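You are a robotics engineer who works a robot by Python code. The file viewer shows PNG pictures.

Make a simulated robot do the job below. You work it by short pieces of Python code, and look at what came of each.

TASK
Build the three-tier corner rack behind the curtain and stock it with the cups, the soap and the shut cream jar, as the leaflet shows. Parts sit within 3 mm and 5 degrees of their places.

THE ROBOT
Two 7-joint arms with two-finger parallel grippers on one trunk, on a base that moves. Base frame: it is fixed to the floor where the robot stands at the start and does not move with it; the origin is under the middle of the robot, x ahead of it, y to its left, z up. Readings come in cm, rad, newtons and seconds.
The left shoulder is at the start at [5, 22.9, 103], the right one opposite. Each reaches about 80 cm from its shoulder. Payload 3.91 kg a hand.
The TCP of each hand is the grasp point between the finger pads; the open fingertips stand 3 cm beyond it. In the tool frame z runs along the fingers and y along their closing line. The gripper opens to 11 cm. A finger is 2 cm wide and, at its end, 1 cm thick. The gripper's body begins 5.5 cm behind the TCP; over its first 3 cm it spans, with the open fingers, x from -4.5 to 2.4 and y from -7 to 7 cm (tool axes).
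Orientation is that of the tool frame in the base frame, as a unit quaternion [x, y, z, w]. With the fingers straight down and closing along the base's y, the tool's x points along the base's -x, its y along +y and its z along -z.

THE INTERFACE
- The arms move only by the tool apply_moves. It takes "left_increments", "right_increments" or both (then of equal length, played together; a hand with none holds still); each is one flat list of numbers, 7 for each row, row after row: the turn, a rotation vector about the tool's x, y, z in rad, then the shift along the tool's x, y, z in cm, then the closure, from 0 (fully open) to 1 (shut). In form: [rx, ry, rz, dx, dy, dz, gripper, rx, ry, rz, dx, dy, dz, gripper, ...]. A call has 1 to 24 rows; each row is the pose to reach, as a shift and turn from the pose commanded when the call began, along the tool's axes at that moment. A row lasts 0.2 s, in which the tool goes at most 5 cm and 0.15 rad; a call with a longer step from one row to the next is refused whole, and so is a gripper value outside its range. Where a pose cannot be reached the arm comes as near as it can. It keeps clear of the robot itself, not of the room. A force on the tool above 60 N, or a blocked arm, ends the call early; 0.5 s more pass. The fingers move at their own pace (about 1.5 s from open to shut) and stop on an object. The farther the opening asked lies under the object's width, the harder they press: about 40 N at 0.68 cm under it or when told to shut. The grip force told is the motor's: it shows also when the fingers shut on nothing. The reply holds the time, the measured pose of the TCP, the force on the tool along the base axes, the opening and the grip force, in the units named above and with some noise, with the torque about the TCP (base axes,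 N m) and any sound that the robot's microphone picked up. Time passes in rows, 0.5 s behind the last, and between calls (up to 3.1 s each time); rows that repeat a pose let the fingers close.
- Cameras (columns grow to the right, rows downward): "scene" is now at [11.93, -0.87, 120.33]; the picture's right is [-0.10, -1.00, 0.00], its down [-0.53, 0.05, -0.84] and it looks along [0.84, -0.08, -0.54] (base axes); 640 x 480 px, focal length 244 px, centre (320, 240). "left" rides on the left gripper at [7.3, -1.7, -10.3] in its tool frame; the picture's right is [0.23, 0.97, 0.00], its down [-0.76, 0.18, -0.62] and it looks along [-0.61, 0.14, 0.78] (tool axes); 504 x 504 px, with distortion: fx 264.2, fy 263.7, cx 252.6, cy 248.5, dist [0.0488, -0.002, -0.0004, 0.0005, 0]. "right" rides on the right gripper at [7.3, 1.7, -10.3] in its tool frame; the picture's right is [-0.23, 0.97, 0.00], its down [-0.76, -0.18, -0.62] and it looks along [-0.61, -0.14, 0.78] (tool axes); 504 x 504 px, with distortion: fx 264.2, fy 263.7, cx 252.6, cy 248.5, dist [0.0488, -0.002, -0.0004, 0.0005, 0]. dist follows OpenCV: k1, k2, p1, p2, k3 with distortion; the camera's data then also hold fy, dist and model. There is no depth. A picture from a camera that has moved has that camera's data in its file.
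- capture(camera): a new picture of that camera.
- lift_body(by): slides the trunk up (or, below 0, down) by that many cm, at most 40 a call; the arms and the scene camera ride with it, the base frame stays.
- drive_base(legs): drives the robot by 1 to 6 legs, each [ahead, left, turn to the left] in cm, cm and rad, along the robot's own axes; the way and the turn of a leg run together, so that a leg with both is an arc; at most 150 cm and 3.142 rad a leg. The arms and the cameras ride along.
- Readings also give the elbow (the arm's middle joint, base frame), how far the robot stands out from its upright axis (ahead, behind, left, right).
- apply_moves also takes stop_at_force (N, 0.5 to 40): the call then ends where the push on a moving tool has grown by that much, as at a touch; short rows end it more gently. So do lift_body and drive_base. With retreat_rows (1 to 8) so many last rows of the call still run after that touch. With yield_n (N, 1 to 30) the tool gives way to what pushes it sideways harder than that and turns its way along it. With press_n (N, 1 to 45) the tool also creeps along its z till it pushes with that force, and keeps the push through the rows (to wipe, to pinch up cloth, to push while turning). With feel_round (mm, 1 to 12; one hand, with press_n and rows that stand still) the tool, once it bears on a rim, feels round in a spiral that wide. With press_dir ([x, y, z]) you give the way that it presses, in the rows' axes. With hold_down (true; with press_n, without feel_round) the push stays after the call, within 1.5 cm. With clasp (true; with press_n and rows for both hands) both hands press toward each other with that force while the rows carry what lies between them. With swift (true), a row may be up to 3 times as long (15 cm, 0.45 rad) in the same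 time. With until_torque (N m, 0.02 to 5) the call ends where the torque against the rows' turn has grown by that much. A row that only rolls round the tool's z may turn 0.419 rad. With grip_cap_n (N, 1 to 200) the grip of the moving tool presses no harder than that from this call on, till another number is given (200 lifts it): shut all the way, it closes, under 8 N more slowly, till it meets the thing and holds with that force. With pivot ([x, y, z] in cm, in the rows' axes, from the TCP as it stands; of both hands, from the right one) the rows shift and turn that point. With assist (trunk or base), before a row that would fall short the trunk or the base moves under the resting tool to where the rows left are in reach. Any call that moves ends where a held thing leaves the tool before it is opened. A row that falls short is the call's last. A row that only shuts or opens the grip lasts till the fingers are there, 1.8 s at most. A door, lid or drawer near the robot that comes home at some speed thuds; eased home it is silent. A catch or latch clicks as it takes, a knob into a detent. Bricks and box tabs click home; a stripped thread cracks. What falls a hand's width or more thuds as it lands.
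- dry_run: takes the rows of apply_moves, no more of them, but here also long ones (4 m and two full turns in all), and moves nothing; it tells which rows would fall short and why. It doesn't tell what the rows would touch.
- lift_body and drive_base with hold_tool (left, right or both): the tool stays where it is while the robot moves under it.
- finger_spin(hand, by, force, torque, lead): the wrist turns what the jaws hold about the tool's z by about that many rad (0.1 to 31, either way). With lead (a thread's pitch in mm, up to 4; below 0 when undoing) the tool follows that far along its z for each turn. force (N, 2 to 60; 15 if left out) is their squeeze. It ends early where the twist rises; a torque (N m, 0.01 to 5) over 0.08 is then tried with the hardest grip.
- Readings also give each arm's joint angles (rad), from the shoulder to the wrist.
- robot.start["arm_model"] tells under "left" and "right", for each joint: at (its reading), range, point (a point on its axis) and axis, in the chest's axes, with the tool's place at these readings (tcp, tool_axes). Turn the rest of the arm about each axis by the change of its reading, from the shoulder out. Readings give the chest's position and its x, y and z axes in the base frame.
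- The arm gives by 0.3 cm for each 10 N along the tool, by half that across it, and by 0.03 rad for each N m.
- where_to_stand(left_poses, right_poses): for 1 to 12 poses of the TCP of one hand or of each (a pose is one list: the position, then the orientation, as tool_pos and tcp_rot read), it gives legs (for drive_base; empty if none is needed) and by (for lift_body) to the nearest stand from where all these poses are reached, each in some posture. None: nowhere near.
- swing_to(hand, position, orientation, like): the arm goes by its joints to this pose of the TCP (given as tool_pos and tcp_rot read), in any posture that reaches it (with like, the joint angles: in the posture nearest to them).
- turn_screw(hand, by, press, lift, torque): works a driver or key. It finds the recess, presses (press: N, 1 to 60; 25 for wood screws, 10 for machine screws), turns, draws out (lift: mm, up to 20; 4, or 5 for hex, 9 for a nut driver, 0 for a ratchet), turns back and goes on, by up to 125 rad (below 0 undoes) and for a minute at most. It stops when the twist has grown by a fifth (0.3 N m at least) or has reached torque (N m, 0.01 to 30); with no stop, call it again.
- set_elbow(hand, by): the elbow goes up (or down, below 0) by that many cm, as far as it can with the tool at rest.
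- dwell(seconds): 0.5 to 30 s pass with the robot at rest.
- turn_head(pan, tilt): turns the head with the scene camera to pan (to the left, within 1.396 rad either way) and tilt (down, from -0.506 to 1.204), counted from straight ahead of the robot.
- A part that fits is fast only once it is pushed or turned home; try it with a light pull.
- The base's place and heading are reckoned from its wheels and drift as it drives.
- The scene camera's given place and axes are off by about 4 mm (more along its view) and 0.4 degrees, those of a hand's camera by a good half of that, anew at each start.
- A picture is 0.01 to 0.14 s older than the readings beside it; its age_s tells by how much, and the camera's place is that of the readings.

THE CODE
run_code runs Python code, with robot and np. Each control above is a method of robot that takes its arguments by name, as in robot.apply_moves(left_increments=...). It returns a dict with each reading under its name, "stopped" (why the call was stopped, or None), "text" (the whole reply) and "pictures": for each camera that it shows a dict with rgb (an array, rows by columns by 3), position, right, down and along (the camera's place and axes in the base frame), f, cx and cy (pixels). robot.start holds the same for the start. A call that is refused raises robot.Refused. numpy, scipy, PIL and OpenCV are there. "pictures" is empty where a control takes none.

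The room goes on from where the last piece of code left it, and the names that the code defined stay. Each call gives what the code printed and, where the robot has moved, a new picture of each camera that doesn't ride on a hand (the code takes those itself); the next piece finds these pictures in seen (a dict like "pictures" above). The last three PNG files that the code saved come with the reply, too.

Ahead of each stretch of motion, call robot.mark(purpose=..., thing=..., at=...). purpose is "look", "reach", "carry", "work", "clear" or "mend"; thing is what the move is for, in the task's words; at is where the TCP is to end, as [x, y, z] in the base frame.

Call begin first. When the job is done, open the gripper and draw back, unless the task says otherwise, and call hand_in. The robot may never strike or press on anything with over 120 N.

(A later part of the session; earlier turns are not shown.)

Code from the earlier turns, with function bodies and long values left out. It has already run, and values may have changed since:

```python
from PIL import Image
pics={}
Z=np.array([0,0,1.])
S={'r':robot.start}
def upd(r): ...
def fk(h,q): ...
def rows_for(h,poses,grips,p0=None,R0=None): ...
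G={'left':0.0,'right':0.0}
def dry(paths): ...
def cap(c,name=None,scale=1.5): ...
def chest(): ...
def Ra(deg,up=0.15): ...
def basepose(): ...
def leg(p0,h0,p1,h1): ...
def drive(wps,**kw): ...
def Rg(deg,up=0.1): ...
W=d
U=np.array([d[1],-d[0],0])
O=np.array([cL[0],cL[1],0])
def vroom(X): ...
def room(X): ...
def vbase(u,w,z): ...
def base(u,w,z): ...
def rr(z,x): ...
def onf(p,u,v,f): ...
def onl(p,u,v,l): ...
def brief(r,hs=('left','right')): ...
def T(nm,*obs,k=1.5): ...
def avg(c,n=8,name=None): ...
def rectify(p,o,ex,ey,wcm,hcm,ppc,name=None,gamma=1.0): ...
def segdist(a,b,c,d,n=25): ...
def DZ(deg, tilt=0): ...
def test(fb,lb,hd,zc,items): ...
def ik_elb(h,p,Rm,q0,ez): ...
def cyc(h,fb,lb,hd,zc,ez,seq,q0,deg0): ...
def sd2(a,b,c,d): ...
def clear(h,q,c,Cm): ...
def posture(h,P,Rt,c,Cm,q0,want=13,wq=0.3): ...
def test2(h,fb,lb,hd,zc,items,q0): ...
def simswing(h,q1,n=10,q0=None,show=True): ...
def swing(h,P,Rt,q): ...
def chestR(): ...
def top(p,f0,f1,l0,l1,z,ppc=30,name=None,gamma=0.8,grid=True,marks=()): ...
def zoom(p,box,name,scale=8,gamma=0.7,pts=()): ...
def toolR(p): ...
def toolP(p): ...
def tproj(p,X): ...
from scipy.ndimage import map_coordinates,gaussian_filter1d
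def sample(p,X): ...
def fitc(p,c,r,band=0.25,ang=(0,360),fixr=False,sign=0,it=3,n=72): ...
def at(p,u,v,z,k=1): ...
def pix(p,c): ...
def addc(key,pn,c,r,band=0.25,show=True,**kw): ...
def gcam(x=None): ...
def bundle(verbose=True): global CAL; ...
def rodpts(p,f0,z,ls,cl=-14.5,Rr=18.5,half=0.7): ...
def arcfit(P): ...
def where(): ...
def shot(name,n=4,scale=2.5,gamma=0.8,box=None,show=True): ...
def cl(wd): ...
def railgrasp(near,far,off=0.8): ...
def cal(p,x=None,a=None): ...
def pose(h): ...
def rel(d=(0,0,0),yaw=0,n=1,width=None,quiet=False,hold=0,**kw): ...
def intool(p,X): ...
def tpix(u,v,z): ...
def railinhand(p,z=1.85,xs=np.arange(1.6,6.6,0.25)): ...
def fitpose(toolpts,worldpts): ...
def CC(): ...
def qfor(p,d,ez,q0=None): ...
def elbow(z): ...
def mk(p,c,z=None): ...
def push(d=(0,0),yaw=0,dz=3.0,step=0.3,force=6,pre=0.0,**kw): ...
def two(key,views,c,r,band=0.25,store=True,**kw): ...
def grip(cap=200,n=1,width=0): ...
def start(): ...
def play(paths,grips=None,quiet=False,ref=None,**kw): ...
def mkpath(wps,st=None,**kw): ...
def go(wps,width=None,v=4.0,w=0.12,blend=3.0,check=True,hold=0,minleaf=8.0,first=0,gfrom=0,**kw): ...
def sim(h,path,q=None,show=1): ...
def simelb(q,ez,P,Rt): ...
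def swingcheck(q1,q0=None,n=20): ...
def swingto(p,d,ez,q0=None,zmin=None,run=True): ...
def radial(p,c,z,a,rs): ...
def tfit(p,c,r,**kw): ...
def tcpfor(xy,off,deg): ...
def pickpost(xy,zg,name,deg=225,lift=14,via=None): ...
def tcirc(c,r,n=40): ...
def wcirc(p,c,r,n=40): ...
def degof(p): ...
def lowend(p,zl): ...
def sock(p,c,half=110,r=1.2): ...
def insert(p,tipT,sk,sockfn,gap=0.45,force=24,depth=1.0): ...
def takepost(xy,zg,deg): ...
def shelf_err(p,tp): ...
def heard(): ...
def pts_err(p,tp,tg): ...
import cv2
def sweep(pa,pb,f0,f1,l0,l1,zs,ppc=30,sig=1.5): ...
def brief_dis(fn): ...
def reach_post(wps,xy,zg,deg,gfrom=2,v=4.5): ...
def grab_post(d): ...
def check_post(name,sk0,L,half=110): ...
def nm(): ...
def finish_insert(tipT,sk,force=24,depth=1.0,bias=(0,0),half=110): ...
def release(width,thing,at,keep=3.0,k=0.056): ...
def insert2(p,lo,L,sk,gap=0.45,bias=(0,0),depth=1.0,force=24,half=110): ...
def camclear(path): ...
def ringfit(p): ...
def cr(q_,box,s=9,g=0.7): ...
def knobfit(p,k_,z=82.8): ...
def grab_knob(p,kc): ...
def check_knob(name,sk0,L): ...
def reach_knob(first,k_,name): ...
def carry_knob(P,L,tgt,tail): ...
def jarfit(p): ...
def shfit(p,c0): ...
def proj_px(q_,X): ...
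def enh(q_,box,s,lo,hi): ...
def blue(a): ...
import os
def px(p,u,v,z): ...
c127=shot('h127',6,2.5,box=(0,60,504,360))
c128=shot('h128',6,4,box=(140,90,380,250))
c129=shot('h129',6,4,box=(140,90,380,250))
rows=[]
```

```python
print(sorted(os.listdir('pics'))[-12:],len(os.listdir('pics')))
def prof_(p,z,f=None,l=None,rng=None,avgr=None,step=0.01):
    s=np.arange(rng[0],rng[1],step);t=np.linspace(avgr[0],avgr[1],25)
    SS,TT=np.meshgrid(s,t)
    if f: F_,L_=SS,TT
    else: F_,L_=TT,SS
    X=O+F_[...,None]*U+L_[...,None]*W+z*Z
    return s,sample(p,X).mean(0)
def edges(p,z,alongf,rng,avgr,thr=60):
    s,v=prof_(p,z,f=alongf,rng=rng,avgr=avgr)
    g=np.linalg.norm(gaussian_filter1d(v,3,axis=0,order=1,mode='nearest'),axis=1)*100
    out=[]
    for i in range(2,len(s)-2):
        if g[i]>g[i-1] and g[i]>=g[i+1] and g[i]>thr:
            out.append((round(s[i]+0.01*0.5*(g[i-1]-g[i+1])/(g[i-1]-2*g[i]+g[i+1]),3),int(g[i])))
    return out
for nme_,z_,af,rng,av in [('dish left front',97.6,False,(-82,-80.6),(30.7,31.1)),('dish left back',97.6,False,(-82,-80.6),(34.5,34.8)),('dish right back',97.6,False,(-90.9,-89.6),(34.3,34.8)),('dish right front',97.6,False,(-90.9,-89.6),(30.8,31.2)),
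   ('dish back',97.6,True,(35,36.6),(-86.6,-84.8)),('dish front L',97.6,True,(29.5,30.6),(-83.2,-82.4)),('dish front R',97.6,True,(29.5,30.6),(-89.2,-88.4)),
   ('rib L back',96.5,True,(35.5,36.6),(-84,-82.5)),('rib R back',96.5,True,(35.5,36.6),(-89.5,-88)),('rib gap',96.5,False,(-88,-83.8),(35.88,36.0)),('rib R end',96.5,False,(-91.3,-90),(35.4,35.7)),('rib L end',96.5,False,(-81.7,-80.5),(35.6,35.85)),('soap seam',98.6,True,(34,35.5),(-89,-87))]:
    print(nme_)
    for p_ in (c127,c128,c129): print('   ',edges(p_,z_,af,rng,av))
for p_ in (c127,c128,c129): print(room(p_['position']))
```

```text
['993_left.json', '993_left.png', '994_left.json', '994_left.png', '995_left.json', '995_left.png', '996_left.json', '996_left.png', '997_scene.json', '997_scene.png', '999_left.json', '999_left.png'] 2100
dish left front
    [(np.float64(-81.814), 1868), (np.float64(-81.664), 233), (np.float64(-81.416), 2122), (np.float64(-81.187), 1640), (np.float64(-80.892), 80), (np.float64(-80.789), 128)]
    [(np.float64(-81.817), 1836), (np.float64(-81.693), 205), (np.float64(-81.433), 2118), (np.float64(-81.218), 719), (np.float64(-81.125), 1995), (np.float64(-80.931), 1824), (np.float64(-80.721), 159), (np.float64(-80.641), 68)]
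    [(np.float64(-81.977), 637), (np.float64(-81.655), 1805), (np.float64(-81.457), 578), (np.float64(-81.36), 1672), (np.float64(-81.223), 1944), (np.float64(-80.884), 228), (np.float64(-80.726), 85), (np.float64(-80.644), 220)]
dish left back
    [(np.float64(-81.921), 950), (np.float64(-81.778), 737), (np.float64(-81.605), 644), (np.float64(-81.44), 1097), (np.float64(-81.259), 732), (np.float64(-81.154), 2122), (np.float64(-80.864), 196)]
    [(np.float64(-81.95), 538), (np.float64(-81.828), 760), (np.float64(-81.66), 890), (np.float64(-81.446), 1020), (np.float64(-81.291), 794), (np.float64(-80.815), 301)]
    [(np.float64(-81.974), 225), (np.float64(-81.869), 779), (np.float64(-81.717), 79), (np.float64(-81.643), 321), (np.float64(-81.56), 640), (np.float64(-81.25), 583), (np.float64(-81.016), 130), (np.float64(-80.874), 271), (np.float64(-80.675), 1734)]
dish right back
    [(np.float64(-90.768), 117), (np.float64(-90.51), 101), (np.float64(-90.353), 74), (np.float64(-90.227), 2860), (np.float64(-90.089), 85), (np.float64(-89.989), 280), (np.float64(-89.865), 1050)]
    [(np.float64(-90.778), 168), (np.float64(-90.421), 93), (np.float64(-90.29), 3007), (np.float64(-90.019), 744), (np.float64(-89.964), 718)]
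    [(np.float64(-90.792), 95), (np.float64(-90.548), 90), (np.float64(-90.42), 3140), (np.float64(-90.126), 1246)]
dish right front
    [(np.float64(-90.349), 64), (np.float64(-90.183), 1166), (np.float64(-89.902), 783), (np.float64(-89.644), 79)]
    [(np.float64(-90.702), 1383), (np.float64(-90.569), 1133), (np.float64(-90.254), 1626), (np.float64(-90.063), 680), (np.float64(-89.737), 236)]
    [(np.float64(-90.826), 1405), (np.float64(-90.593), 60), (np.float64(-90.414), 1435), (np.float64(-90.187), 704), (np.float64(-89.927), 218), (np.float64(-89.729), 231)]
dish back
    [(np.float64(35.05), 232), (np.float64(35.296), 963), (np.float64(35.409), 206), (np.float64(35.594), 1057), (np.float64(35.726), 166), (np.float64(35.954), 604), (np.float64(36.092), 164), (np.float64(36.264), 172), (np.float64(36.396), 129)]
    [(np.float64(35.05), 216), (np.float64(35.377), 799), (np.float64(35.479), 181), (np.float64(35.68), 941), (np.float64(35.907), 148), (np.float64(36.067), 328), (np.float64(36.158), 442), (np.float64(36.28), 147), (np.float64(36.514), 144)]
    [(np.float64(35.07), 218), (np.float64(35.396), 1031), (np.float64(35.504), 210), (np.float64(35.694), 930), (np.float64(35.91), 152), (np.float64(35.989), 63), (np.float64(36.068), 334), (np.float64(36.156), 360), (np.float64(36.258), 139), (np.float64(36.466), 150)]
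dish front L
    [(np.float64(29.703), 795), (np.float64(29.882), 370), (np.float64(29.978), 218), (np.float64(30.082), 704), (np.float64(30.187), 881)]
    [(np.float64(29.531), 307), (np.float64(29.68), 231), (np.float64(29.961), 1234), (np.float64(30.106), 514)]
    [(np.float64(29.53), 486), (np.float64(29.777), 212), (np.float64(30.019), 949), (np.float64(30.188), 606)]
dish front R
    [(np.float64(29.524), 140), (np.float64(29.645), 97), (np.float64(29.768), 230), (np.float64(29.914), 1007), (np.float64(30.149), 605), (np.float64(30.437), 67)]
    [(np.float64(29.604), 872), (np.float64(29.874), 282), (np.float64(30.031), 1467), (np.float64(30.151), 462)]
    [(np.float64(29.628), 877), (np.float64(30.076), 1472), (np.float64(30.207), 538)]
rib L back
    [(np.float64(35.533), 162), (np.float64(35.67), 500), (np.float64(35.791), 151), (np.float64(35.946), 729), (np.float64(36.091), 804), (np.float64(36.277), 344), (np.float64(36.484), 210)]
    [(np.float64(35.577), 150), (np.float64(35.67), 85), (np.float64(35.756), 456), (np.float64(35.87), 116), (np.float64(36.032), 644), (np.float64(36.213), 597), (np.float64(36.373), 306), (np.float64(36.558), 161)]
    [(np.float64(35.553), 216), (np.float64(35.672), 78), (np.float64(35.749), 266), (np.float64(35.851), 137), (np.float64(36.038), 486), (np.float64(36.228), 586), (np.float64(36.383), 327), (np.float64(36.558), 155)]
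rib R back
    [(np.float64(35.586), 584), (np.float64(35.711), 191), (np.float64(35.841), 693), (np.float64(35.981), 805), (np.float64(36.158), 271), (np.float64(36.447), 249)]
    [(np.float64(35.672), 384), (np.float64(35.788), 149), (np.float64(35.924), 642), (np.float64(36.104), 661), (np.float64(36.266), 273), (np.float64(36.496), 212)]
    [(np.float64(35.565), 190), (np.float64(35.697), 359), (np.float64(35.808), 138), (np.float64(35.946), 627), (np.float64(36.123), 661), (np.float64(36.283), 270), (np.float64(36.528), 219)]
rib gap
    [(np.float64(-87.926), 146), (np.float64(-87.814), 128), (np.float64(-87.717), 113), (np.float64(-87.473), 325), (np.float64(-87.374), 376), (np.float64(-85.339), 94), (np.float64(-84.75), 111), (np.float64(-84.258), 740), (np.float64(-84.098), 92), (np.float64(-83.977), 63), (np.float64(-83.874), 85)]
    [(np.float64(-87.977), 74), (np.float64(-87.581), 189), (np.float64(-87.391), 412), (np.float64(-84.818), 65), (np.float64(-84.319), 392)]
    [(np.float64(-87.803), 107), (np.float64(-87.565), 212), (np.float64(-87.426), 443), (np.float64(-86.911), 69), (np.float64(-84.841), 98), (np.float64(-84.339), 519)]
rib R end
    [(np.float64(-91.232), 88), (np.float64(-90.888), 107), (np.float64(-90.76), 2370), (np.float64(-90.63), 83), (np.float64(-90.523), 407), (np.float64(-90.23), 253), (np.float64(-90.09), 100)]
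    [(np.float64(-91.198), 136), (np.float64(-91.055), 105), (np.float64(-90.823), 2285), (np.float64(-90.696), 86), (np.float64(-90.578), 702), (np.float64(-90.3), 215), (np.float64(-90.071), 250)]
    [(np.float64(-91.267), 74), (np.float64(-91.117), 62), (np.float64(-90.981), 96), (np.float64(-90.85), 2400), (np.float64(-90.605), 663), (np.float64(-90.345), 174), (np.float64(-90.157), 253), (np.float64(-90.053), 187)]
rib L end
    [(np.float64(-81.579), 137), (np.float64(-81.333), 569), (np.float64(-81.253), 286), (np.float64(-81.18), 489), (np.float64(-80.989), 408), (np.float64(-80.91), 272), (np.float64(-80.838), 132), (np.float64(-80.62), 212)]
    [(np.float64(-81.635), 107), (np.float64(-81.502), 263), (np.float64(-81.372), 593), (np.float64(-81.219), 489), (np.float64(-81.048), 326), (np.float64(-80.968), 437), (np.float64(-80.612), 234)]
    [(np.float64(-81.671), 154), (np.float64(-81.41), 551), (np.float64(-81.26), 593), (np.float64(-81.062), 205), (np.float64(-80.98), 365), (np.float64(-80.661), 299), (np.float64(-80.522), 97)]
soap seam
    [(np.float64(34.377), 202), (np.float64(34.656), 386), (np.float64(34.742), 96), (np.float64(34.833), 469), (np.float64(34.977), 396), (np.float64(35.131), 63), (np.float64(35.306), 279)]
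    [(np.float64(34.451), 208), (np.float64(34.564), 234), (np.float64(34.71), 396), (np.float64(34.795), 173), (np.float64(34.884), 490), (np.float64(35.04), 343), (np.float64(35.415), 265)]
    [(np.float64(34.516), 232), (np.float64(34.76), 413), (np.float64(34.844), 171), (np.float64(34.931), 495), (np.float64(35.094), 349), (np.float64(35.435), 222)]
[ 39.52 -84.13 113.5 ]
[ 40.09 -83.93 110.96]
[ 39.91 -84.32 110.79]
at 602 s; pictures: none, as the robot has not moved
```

```python
def best_edge(p,z,af,c0,avg_,w=0.09):
    e=edges(p,z,af,(c0-0.35,c0+0.35),avg_,thr=60)
    e=[x for x in e if abs(x[0]-c0)<w]
    return max(e,key=lambda x:x[1]) if e else (np.nan,0)
print('l, back128, back129, front128, front129, width128,width129')
for l_ in np.arange(-82.4,-89.5,-0.6):
    yb=0.026*(l_+85.8)
    b0=best_edge(c128,97.6,True,35.68+yb,(l_-0.3,l_+0.3));b1=best_edge(c129,97.6,True,35.69+yb,(l_-0.3,l_+0.3))
    s0_=best_edge(c128,97.6,True,36.15+yb,(l_-0.3,l_+0.3));s1_=best_edge(c129,97.6,True,36.15+yb,(l_-0.3,l_+0.3))
    e0_=[(float(a),b) for a,b in edges(c128,97.6,True,(29.8,30.35),(l_-0.3,l_+0.3),300)];e1_=[(float(a),b) for a,b in edges(c129,97.6,True,(29.8,30.35),(l_-0.3,l_+0.3),300)]
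    print('%.1f back %.3f %.3f  foot %.3f %.3f'%(l_,b0[0],b1[0],s0_[0],s1_[0]),e0_,e1_)
a_=top(c128,29,37,-91.3,-80.3,97.6,110,gamma=0.7,grid=False);b_=top(c129,29,37,-91.3-0.17,-80.3-0.17,97.6,110,gamma=0.7,grid=False)
h_=min(a_.shape[0],b_.shape[0]);w_=min(a_.shape[1],b_.shape[1])
ga=cv2.cvtColor(a_[:h_,:w_],cv2.COLOR_RGB2GRAY);gb=cv2.cvtColor(b_[:h_,:w_],cv2.COLOR_RGB2GRAY)
Image.fromarray(np.dstack([ga,gb,gb])).save('ana.png')
```

```text
l, back128, back129, front128, front129, width128,width129
-82.4 back 35.705 35.715  foot 36.182 36.153 [(29.923, 1210), (30.137, 482)] [(30.019, 878), (30.277, 729)]
-83.0 back 35.700 35.703  foot 36.203 36.161 [(29.972, 1350), (30.107, 538)] [(30.02, 935), (30.166, 671)]
-83.6 back 35.693 35.703  foot 36.194 nan [(29.989, 1609), (30.114, 597)] [(30.105, 1076), (30.231, 545)]
-84.2 back 35.690 35.698  foot nan nan [(29.988, 1450), (30.111, 622)] [(29.886, 632), (29.998, 565), (30.106, 1288), (30.22, 599)]
-84.8 back 35.686 35.697  foot 36.167 36.161 [(30.01, 950), (30.119, 560)] [(29.864, 705), (29.994, 616), (30.101, 808), (30.21, 612)]
-85.4 back 35.681 35.696  foot 36.164 36.155 [(29.823, 382), (29.915, 463), (30.016, 1049), (30.12, 644)] [(29.862, 708), (30.003, 879), (30.109, 906), (30.212, 659)]
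-86.0 back 35.679 35.691  foot 36.155 36.155 [(30.003, 947), (30.119, 498)] [(29.861, 644), (29.982, 657), (30.086, 897), (30.198, 643)]
-86.6 back 35.674 35.691  foot 36.152 36.154 [(30.004, 1324), (30.128, 580)] [(29.888, 421), (30.099, 933), (30.21, 597)]
-87.2 back 35.669 35.690  foot 36.044 36.057 [(29.996, 1582), (30.125, 584)] [(30.056, 1440), (30.198, 608)]
-87.8 back 35.667 35.684  foot 36.030 36.043 [(30.009, 1414), (30.141, 461)] [(30.033, 1475), (30.201, 610)]
-88.4 back 35.662 35.685  foot 36.005 36.020 [(30.028, 1568), (30.15, 491)] [(30.074, 1614), (30.204, 579)]
-89.0 back 35.660 35.687  foot 35.986 36.001 [(30.037, 1369), (30.154, 440)] [(29.868, 315), (30.081, 1349), (30.209, 534)]
at 602 s; pictures: ana.png
```

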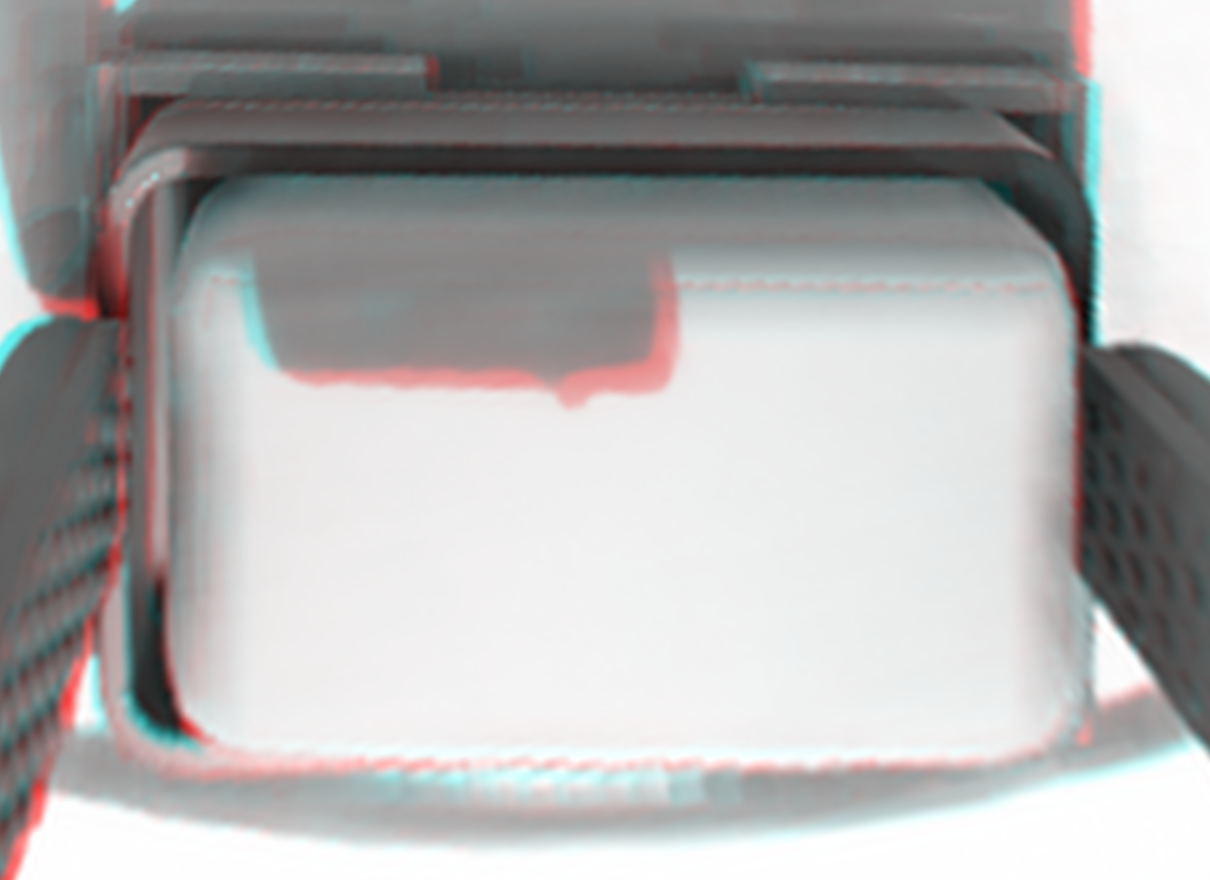

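```python
for a_ in ['ribs','rib850','soap2']:
    im=Image.open(a_+'.png');print(a_,im.size);im.save('re_'+a_+'.png')
```

```text
ribs (1650, 660)
rib850 (1800, 660)
soap2 (1072, 800)
at 602 s; pictures: re_ribs.png, re_rib850.png, re_soap2.png
```

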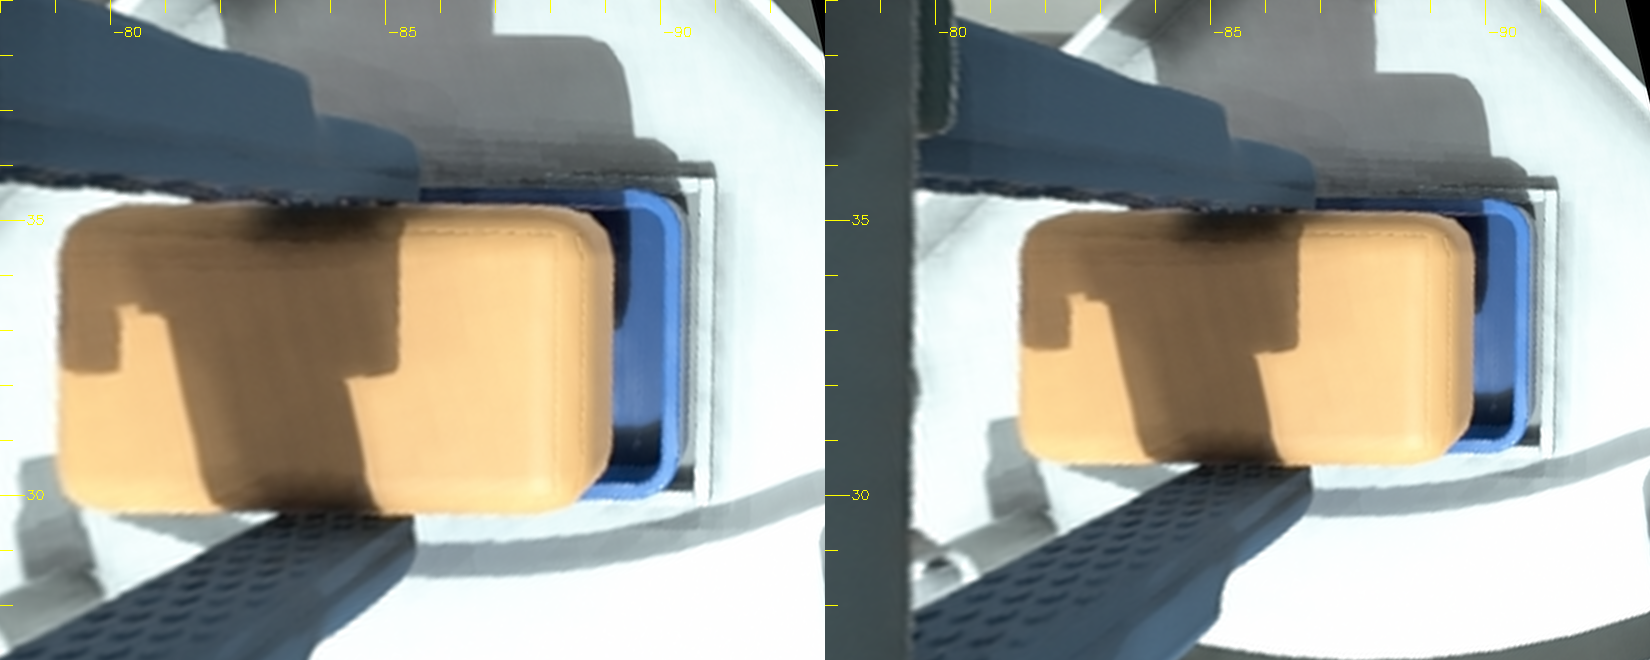

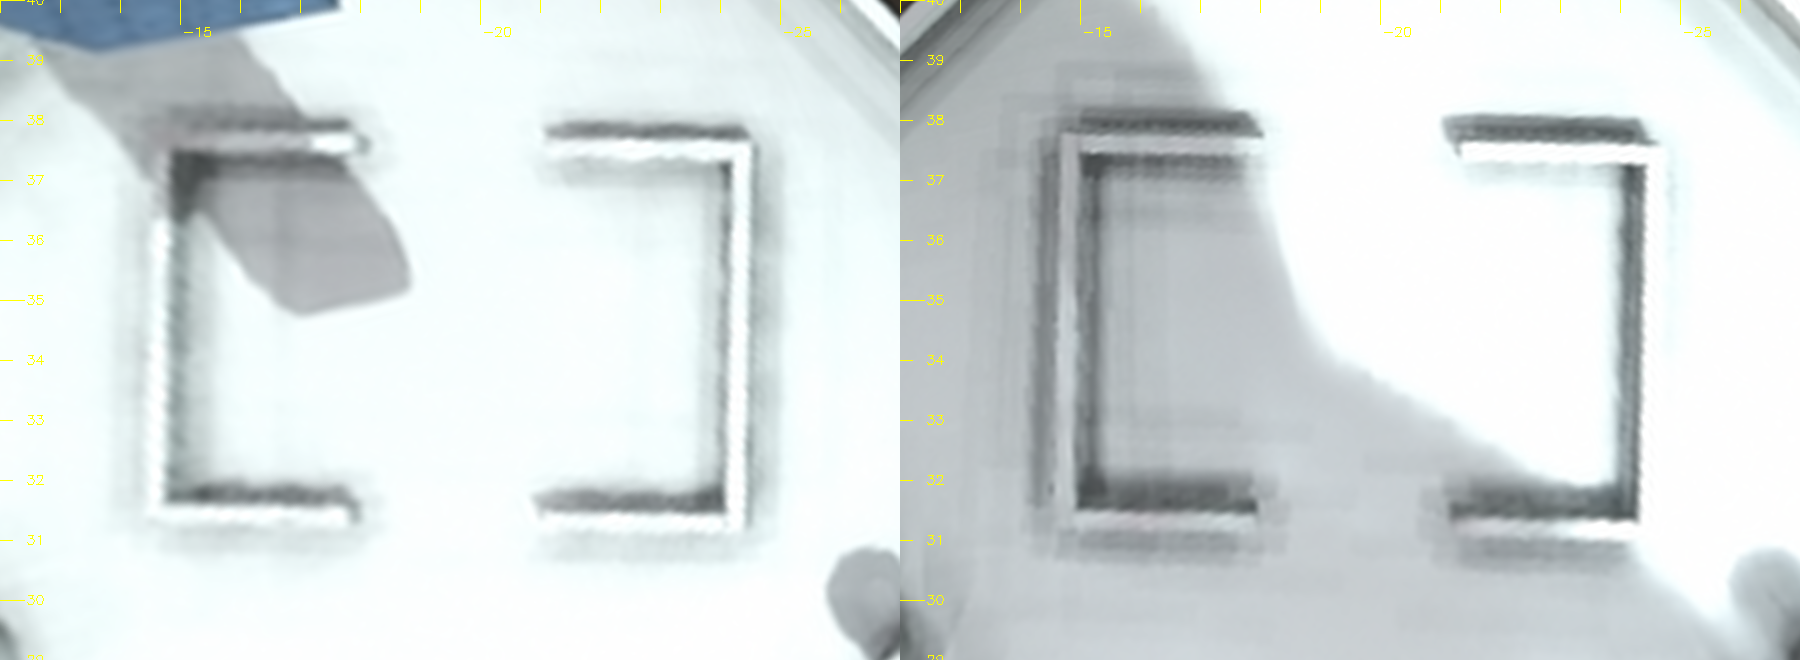

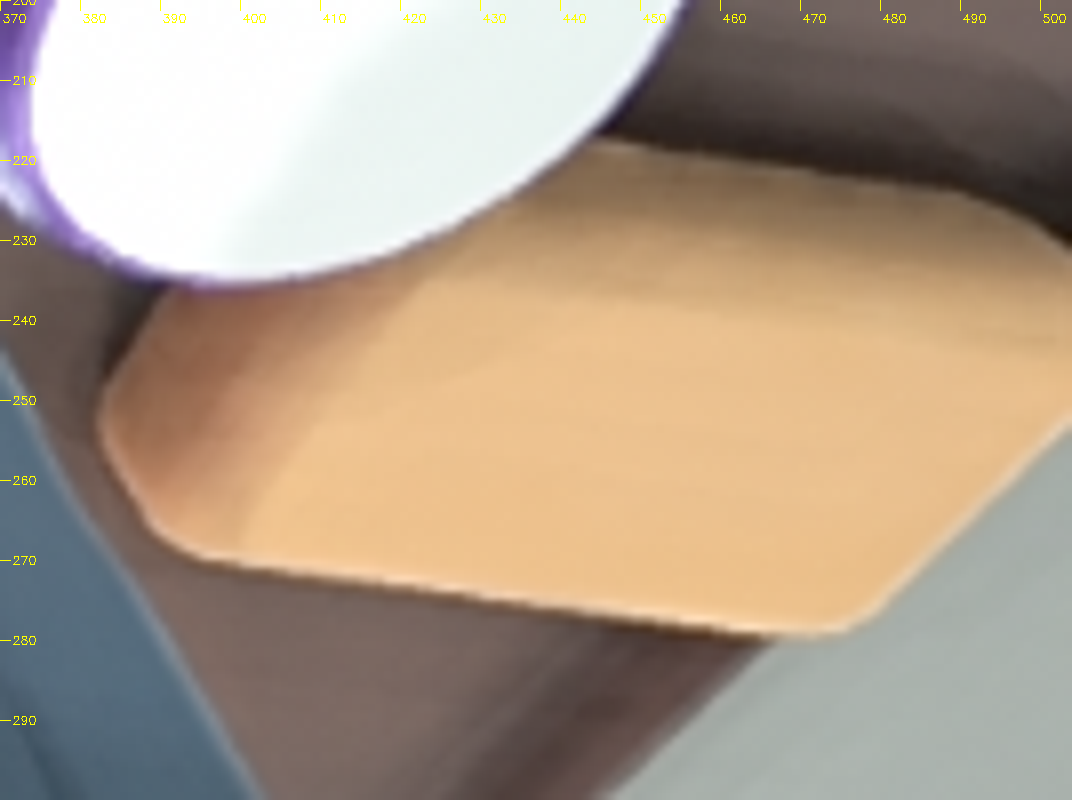

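```python
def enh_(p,z,ppc=90):
    im=top(p,29.5,36.5,-90.8,-80.8,z,ppc,gamma=1.0,grid=False).astype(float)
    g=im[...,2];g=np.clip((g-cv2.GaussianBlur(g,(0,0),18))*9+128,0,255).astype(np.uint8)
    out=np.dstack([g,g,g]).copy()
    for f_ in range(30,37): y=int((36.5-f_)*ppc);cv2.line(out,(0,y),(25,y),(255,255,0),1);cv2.putText(out,str(f_),(27,y+4),0,0.5,(255,255,0),1)
    for l_ in range(-90,-80): x=int((-80.8-l_)*ppc);cv2.line(out,(x,0),(x,20),(255,255,0),1);cv2.putText(out,str(l_),(x+2,32),0,0.5,(255,255,0),1)
    return out
Image.fromarray(np.vstack([enh_(c127,98.8),enh_(c129,98.65)])).save('enh.png')
print([k for k in pics if k in ('h61','h62','h63','h64','h65')], [ (k,room(cal(pics[k])['position']).round(1)) for k in ('h59','h60','h61','h62','h63','h64','h65','h67','h68','h70','h71','h73','h74','h75','h76','h77','h78','h79','h80','h81','h82')])
```

```text
['h61', 'h62', 'h63', 'h64', 'h65'] [('h59', array([ 34.5, -92.5, 110.6])), ('h60', array([ 34.3, -92.6, 109.8])), ('h61', array([ 34.5, -92.3, 109.8])), ('h62', array([ 34.5, -92.5, 109.8])), ('h63', array([ 34.5, -92.5, 109.8])), ('h64', array([ 27.9, -52. ,  98.6])), ('h65', array([ 35.6, -88.6, 116.2])), ('h67', array([ 33.5, -52. ,  98.7])), ('h68', array([  27.1, -104. ,  116.3])), ('h70', array([ 36. , -48.5,  98.8])), ('h71', array([ 27.8, -80. , 116.2])), ('h73', array([ 19.1, -51.4,  98.7])), ('h74', array([ 19.7, -51.7,  94.9])), ('h75', array([ 34.6, -92.7, 113.3])), ('h76', array([ 34.7, -92.9, 111. ])), ('h77', array([ 34.7, -92.9, 111. ])), ('h78', array([ 35. , -92. , 124.2])), ('h79', array([ 41.8, -17.7, 106.8])), ('h80', array([ 41.8, -17.7,  97.4])), ('h81', array([ 41.5, -17.8,  95.2])), ('h82', array([ 41.6, -17.9, 104.6]))]
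at 602 s; pictures: enh.png
```

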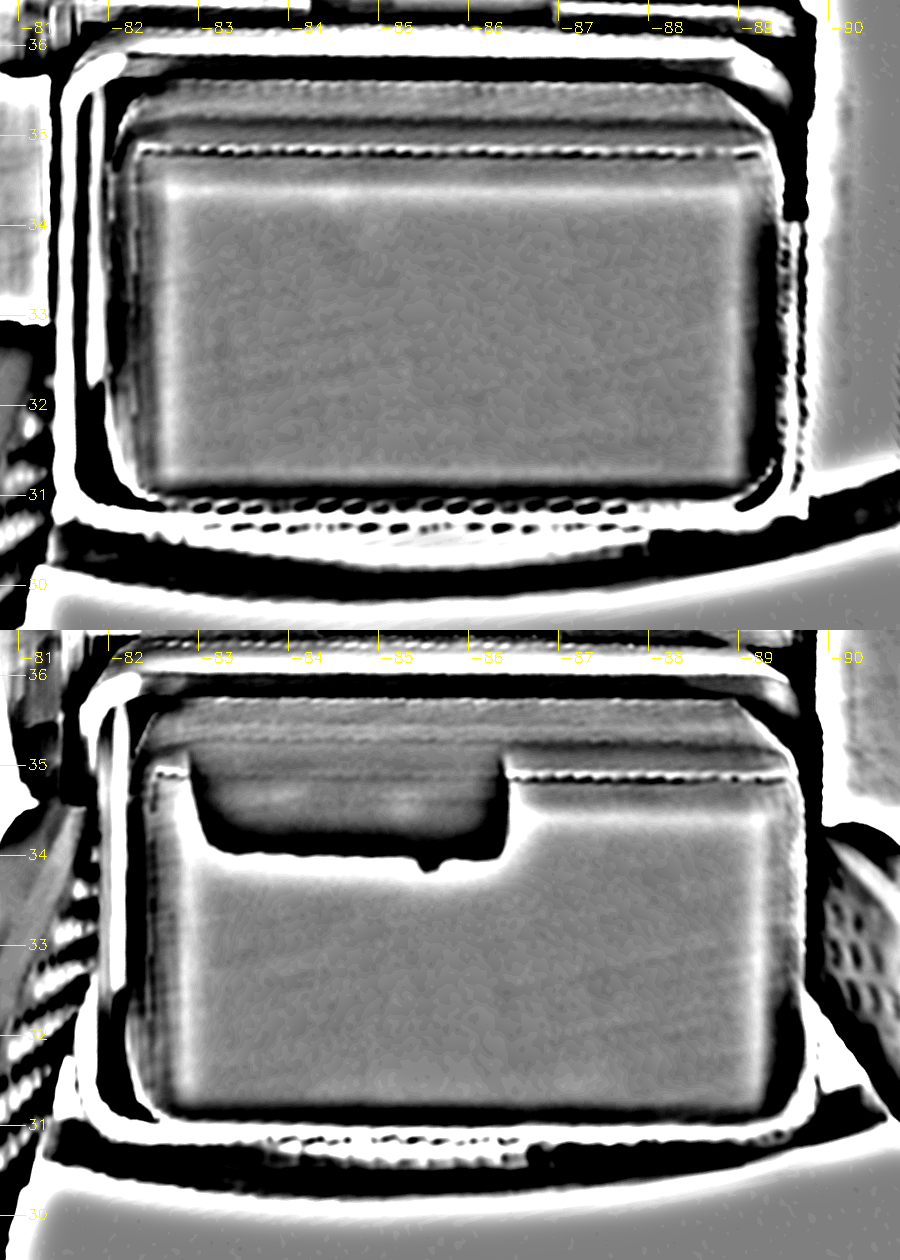

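```python
def enh2(p,z,ppc=80):
    im=top(p,29,37,-91.3,-80.3,z,ppc,gamma=1.0,grid=False).astype(float)
    g=im[...,2];g=np.clip((g-cv2.GaussianBlur(g,(0,0),16))*8+128,0,255).astype(np.uint8)
    m=(im[...,0]>im[...,2]+15)
    out=np.where(m[...,None],np.dstack([g,g,g]),np.clip(255*(im/255)**0.7,0,255)).astype(np.uint8).copy()
    for f_ in range(29,37): y=int((37-f_)*ppc);cv2.line(out,(0,y),(25,y),(255,255,0),1);cv2.putText(out,str(f_),(27,y+4),0,0.5,(255,0,0),1)
    for l_ in range(-91,-80): x=int((-80.3-l_)*ppc);cv2.line(out,(x,0),(x,20),(255,255,0),1);cv2.putText(out,str(l_),(x+2,32),0,0.5,(255,0,0),1)
    return out
p77,p78=cal(pics['h77']),cal(pics['h78'])
Image.fromarray(np.vstack([np.hstack([enh2(p77,98.8),enh2(p78,98.8)]),np.hstack([enh2(p77,97.65),enh2(p78,97.65)])])).save('enh.png')
print(room(p77['position']),room(p78['position']))
```

```text
[ 34.71 -92.94 110.98] [ 35.   -92.02 124.18]
at 602 s; pictures: enh.png
```

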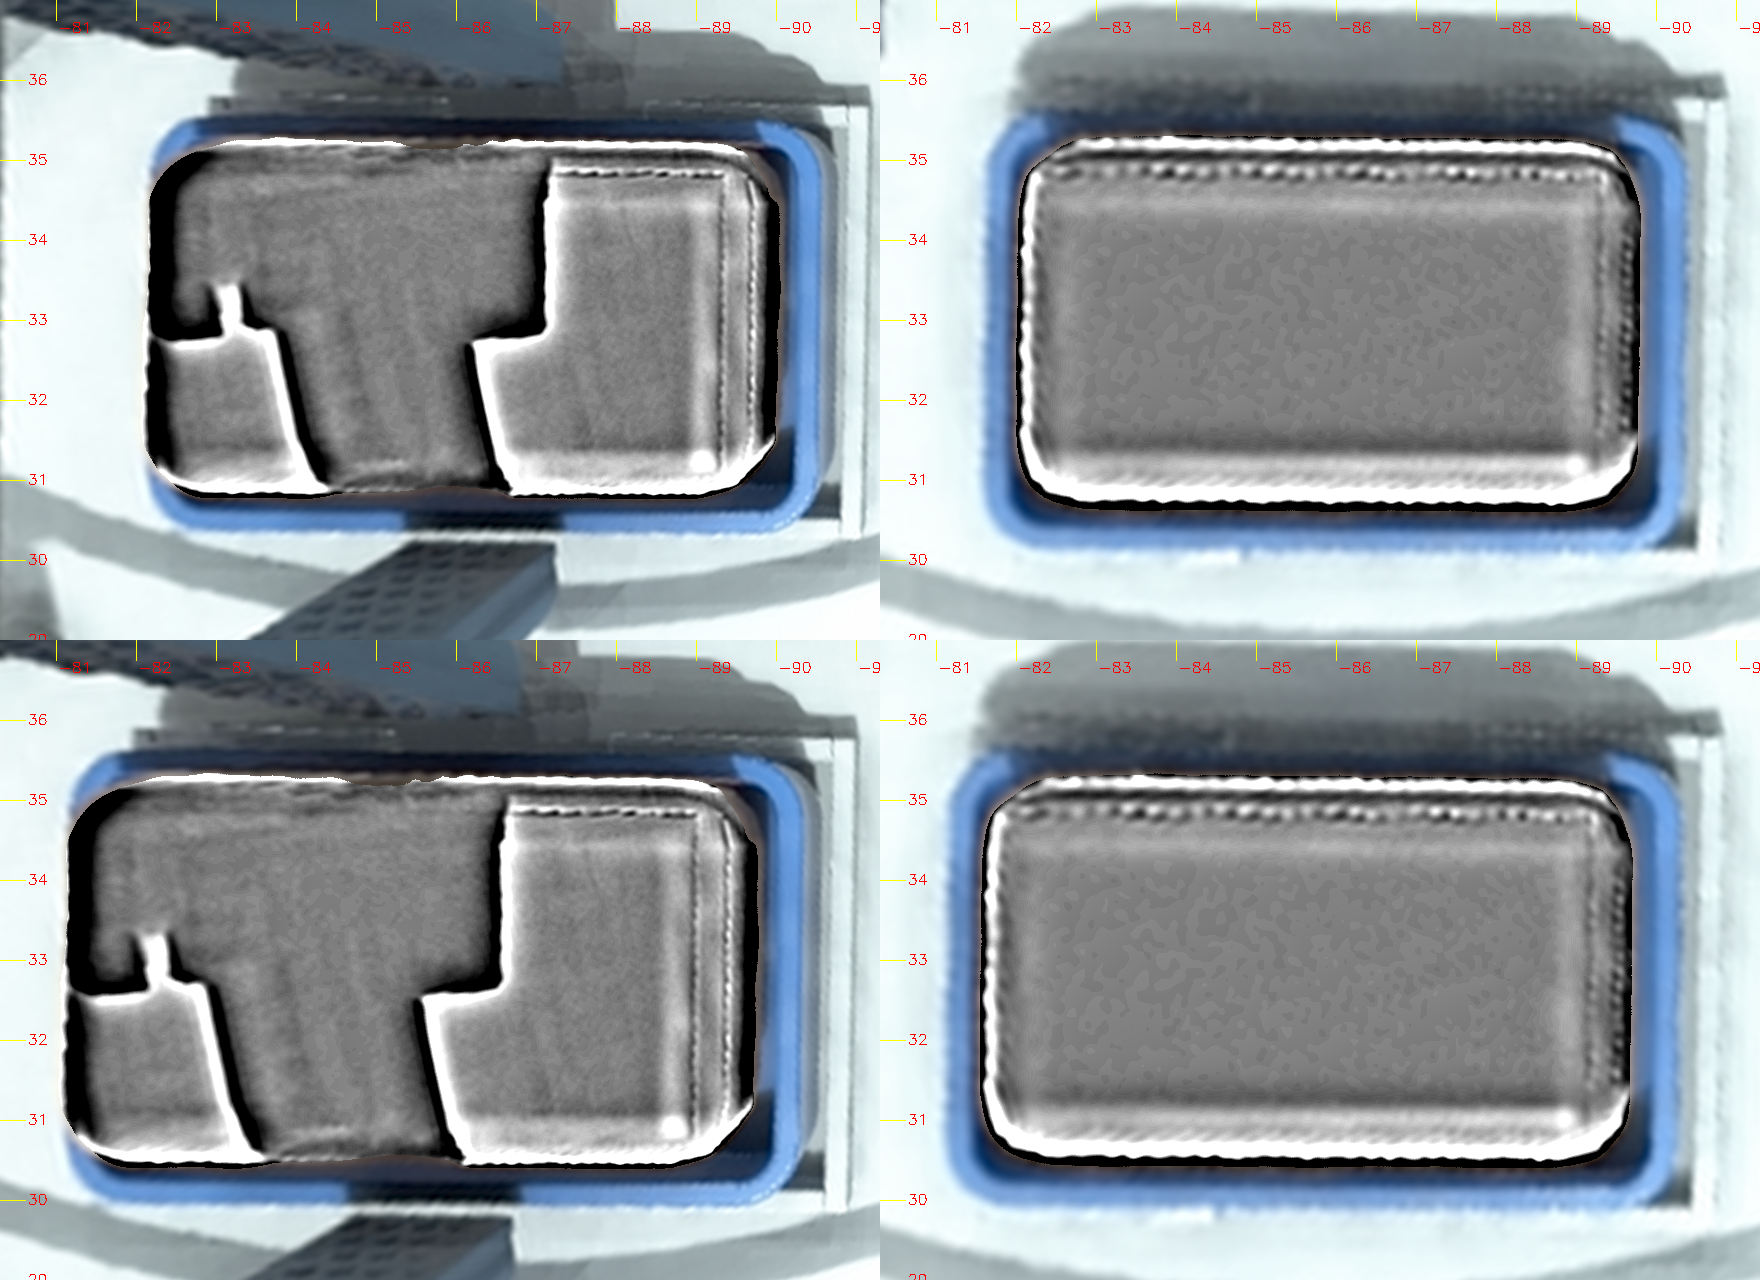

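```python
robot.mark(purpose='mend',thing='soap',at=list(base(32.8,-85.93,100.7)))
r=rel((0,0,0.22),0.4,n=1,hold=1)
r=grip(12);where()
c130=shot('h130',6,4,box=(140,90,380,250))
Image.fromarray(np.vstack([enh2(c130,98.65),enh2(c130,97.5)])).save('enh.png')
```

```text
t=602.4 stopped=None
 left: room [ 32.89 -85.86 100.53] F [-0.38  0.19  0.  ] w 8.34 gf 0.0 elbow [ 21.65 -58.85 125.7 ] q [ 1.7   0.86 -1.9   1.36 -1.44  1.36  1.23]
TCP [ 32.88 -85.83 100.54] deg 359.23 tilt mrad [1.46 2.32]
t=603.2 stopped=None
 left: room [ 32.9  -85.88 100.55] F [ 0.43  1.29 -0.5 ] w 7.77 gf 10.8 elbow [ 21.65 -58.85 125.7 ] q [ 1.7   0.86 -1.9   1.36 -1.44  1.36  1.23]
TCP [ 32.88 -85.85 100.57] deg 359.21 tilt mrad [1.77 2.55]
at 603 s; pictures: scene, h130.png, enh.png
```

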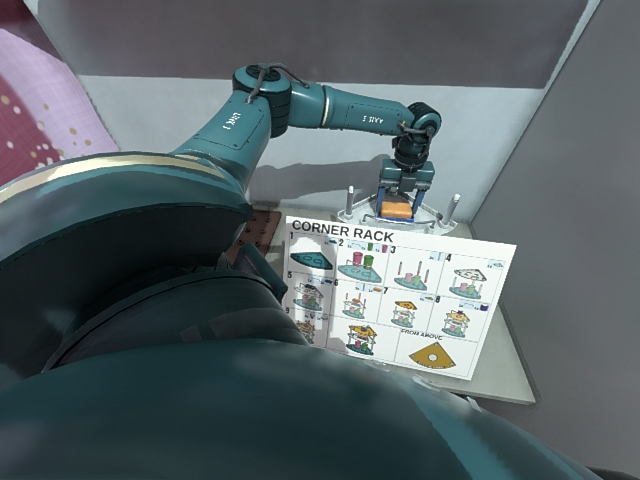

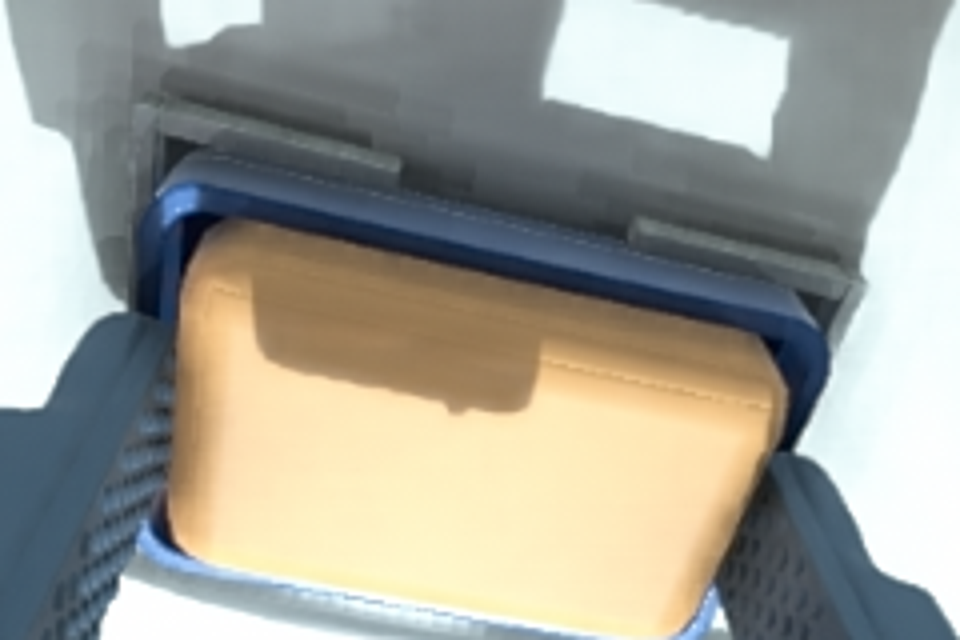

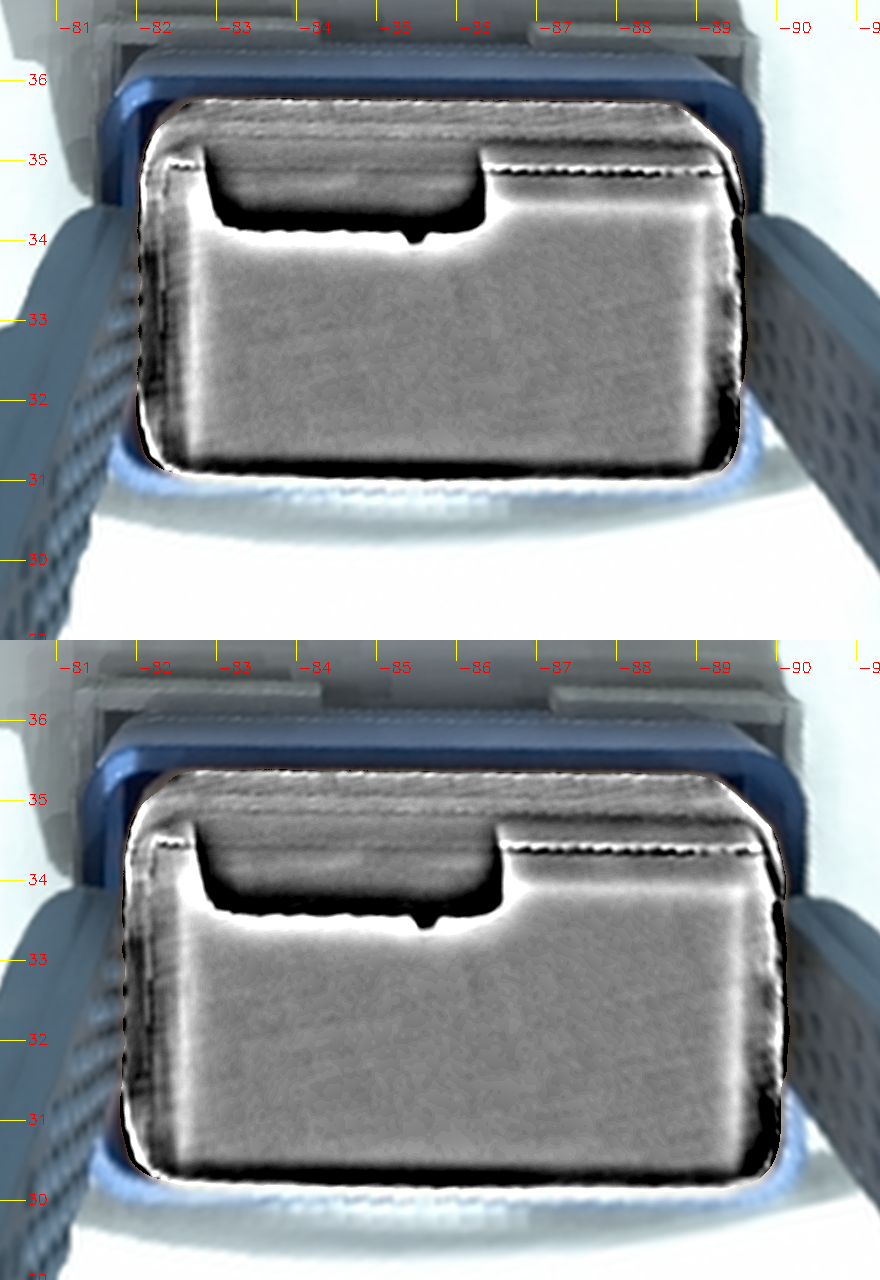

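```python
r=rel((-0.14,0.02,0.04),0,n=1,hold=1)
c131=shot('h131',6,4,box=(140,90,380,250),show=False)
Image.fromarray(np.vstack([enh2(c131,98.65),enh2(c131,97.5)])).save('enh.png')
for nme_,z_,af,rng,av in [('dish back',97.5,True,(35.2,36.3),(-86.6,-84.8)),('dish front R',97.5,True,(29.5,30.6),(-89.2,-88.4)),('dish right back',97.5,False,(-90.9,-89.6),(34.3,34.8)),('rib R back',96.5,True,(35.5,36.6),(-89.5,-88)),('rib R end',96.5,False,(-91.3,-90),(35.4,35.7)),('soap seam',98.6,True,(34.3,35.3),(-89,-87))]:
    print(nme_)
    for p_ in (c129,c130,c131): print('   ',[(float(a),b) for a,b in edges(p_,z_,af,rng,av,300)])
```

```text
t=603.7 stopped=None
 left: room [ 32.6  -85.81 100.57] F [-0.32 -0.63  0.3 ] w 7.78 gf 11.1 elbow [ 21.53 -58.25 125.6 ] q [ 1.7   0.86 -1.9   1.37 -1.44  1.36  1.24]
TCP [ 32.65 -85.78 100.62] deg 359.14 tilt mrad [1.14 1.48]
dish back
    [(35.362, 1031), (35.662, 929), (36.039, 332), (36.127, 360)]
    [(35.364, 1082), (35.663, 959), (36.036, 330), (36.12, 371)]
    [(35.262, 305), (35.357, 354), (35.647, 773), (36.004, 321), (36.078, 411)]
dish front R
    [(29.556, 842), (30.001, 1479), (30.134, 537)]
    [(29.579, 792), (30.012, 1284), (30.146, 533)]
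    [(29.543, 656), (29.794, 1258)]
dish right back
    [(-90.467, 3107), (-90.163, 1150)]
    [(-90.395, 3060), (-90.004, 806), (-89.819, 535)]
    [(-90.416, 3073), (-89.897, 403), (-89.691, 367)]
rib R back
    [(35.697, 359), (35.946, 627), (36.123, 661)]
    [(35.706, 369), (35.951, 647), (36.126, 717)]
    [(35.679, 402), (35.932, 620), (36.098, 678)]
rib R end
    [(-90.85, 2400), (-90.605, 663)]
    [(-90.796, 1997), (-90.565, 1080)]
    [(-90.761, 1388), (-90.577, 1076)]
soap seam
    [(34.76, 413), (34.931, 495), (35.094, 349)]
    [(34.76, 404), (34.932, 502), (35.09, 367)]
    [(34.503, 384), (34.674, 478), (34.838, 362)]
at 604 s; pictures: scene, enh.png
```

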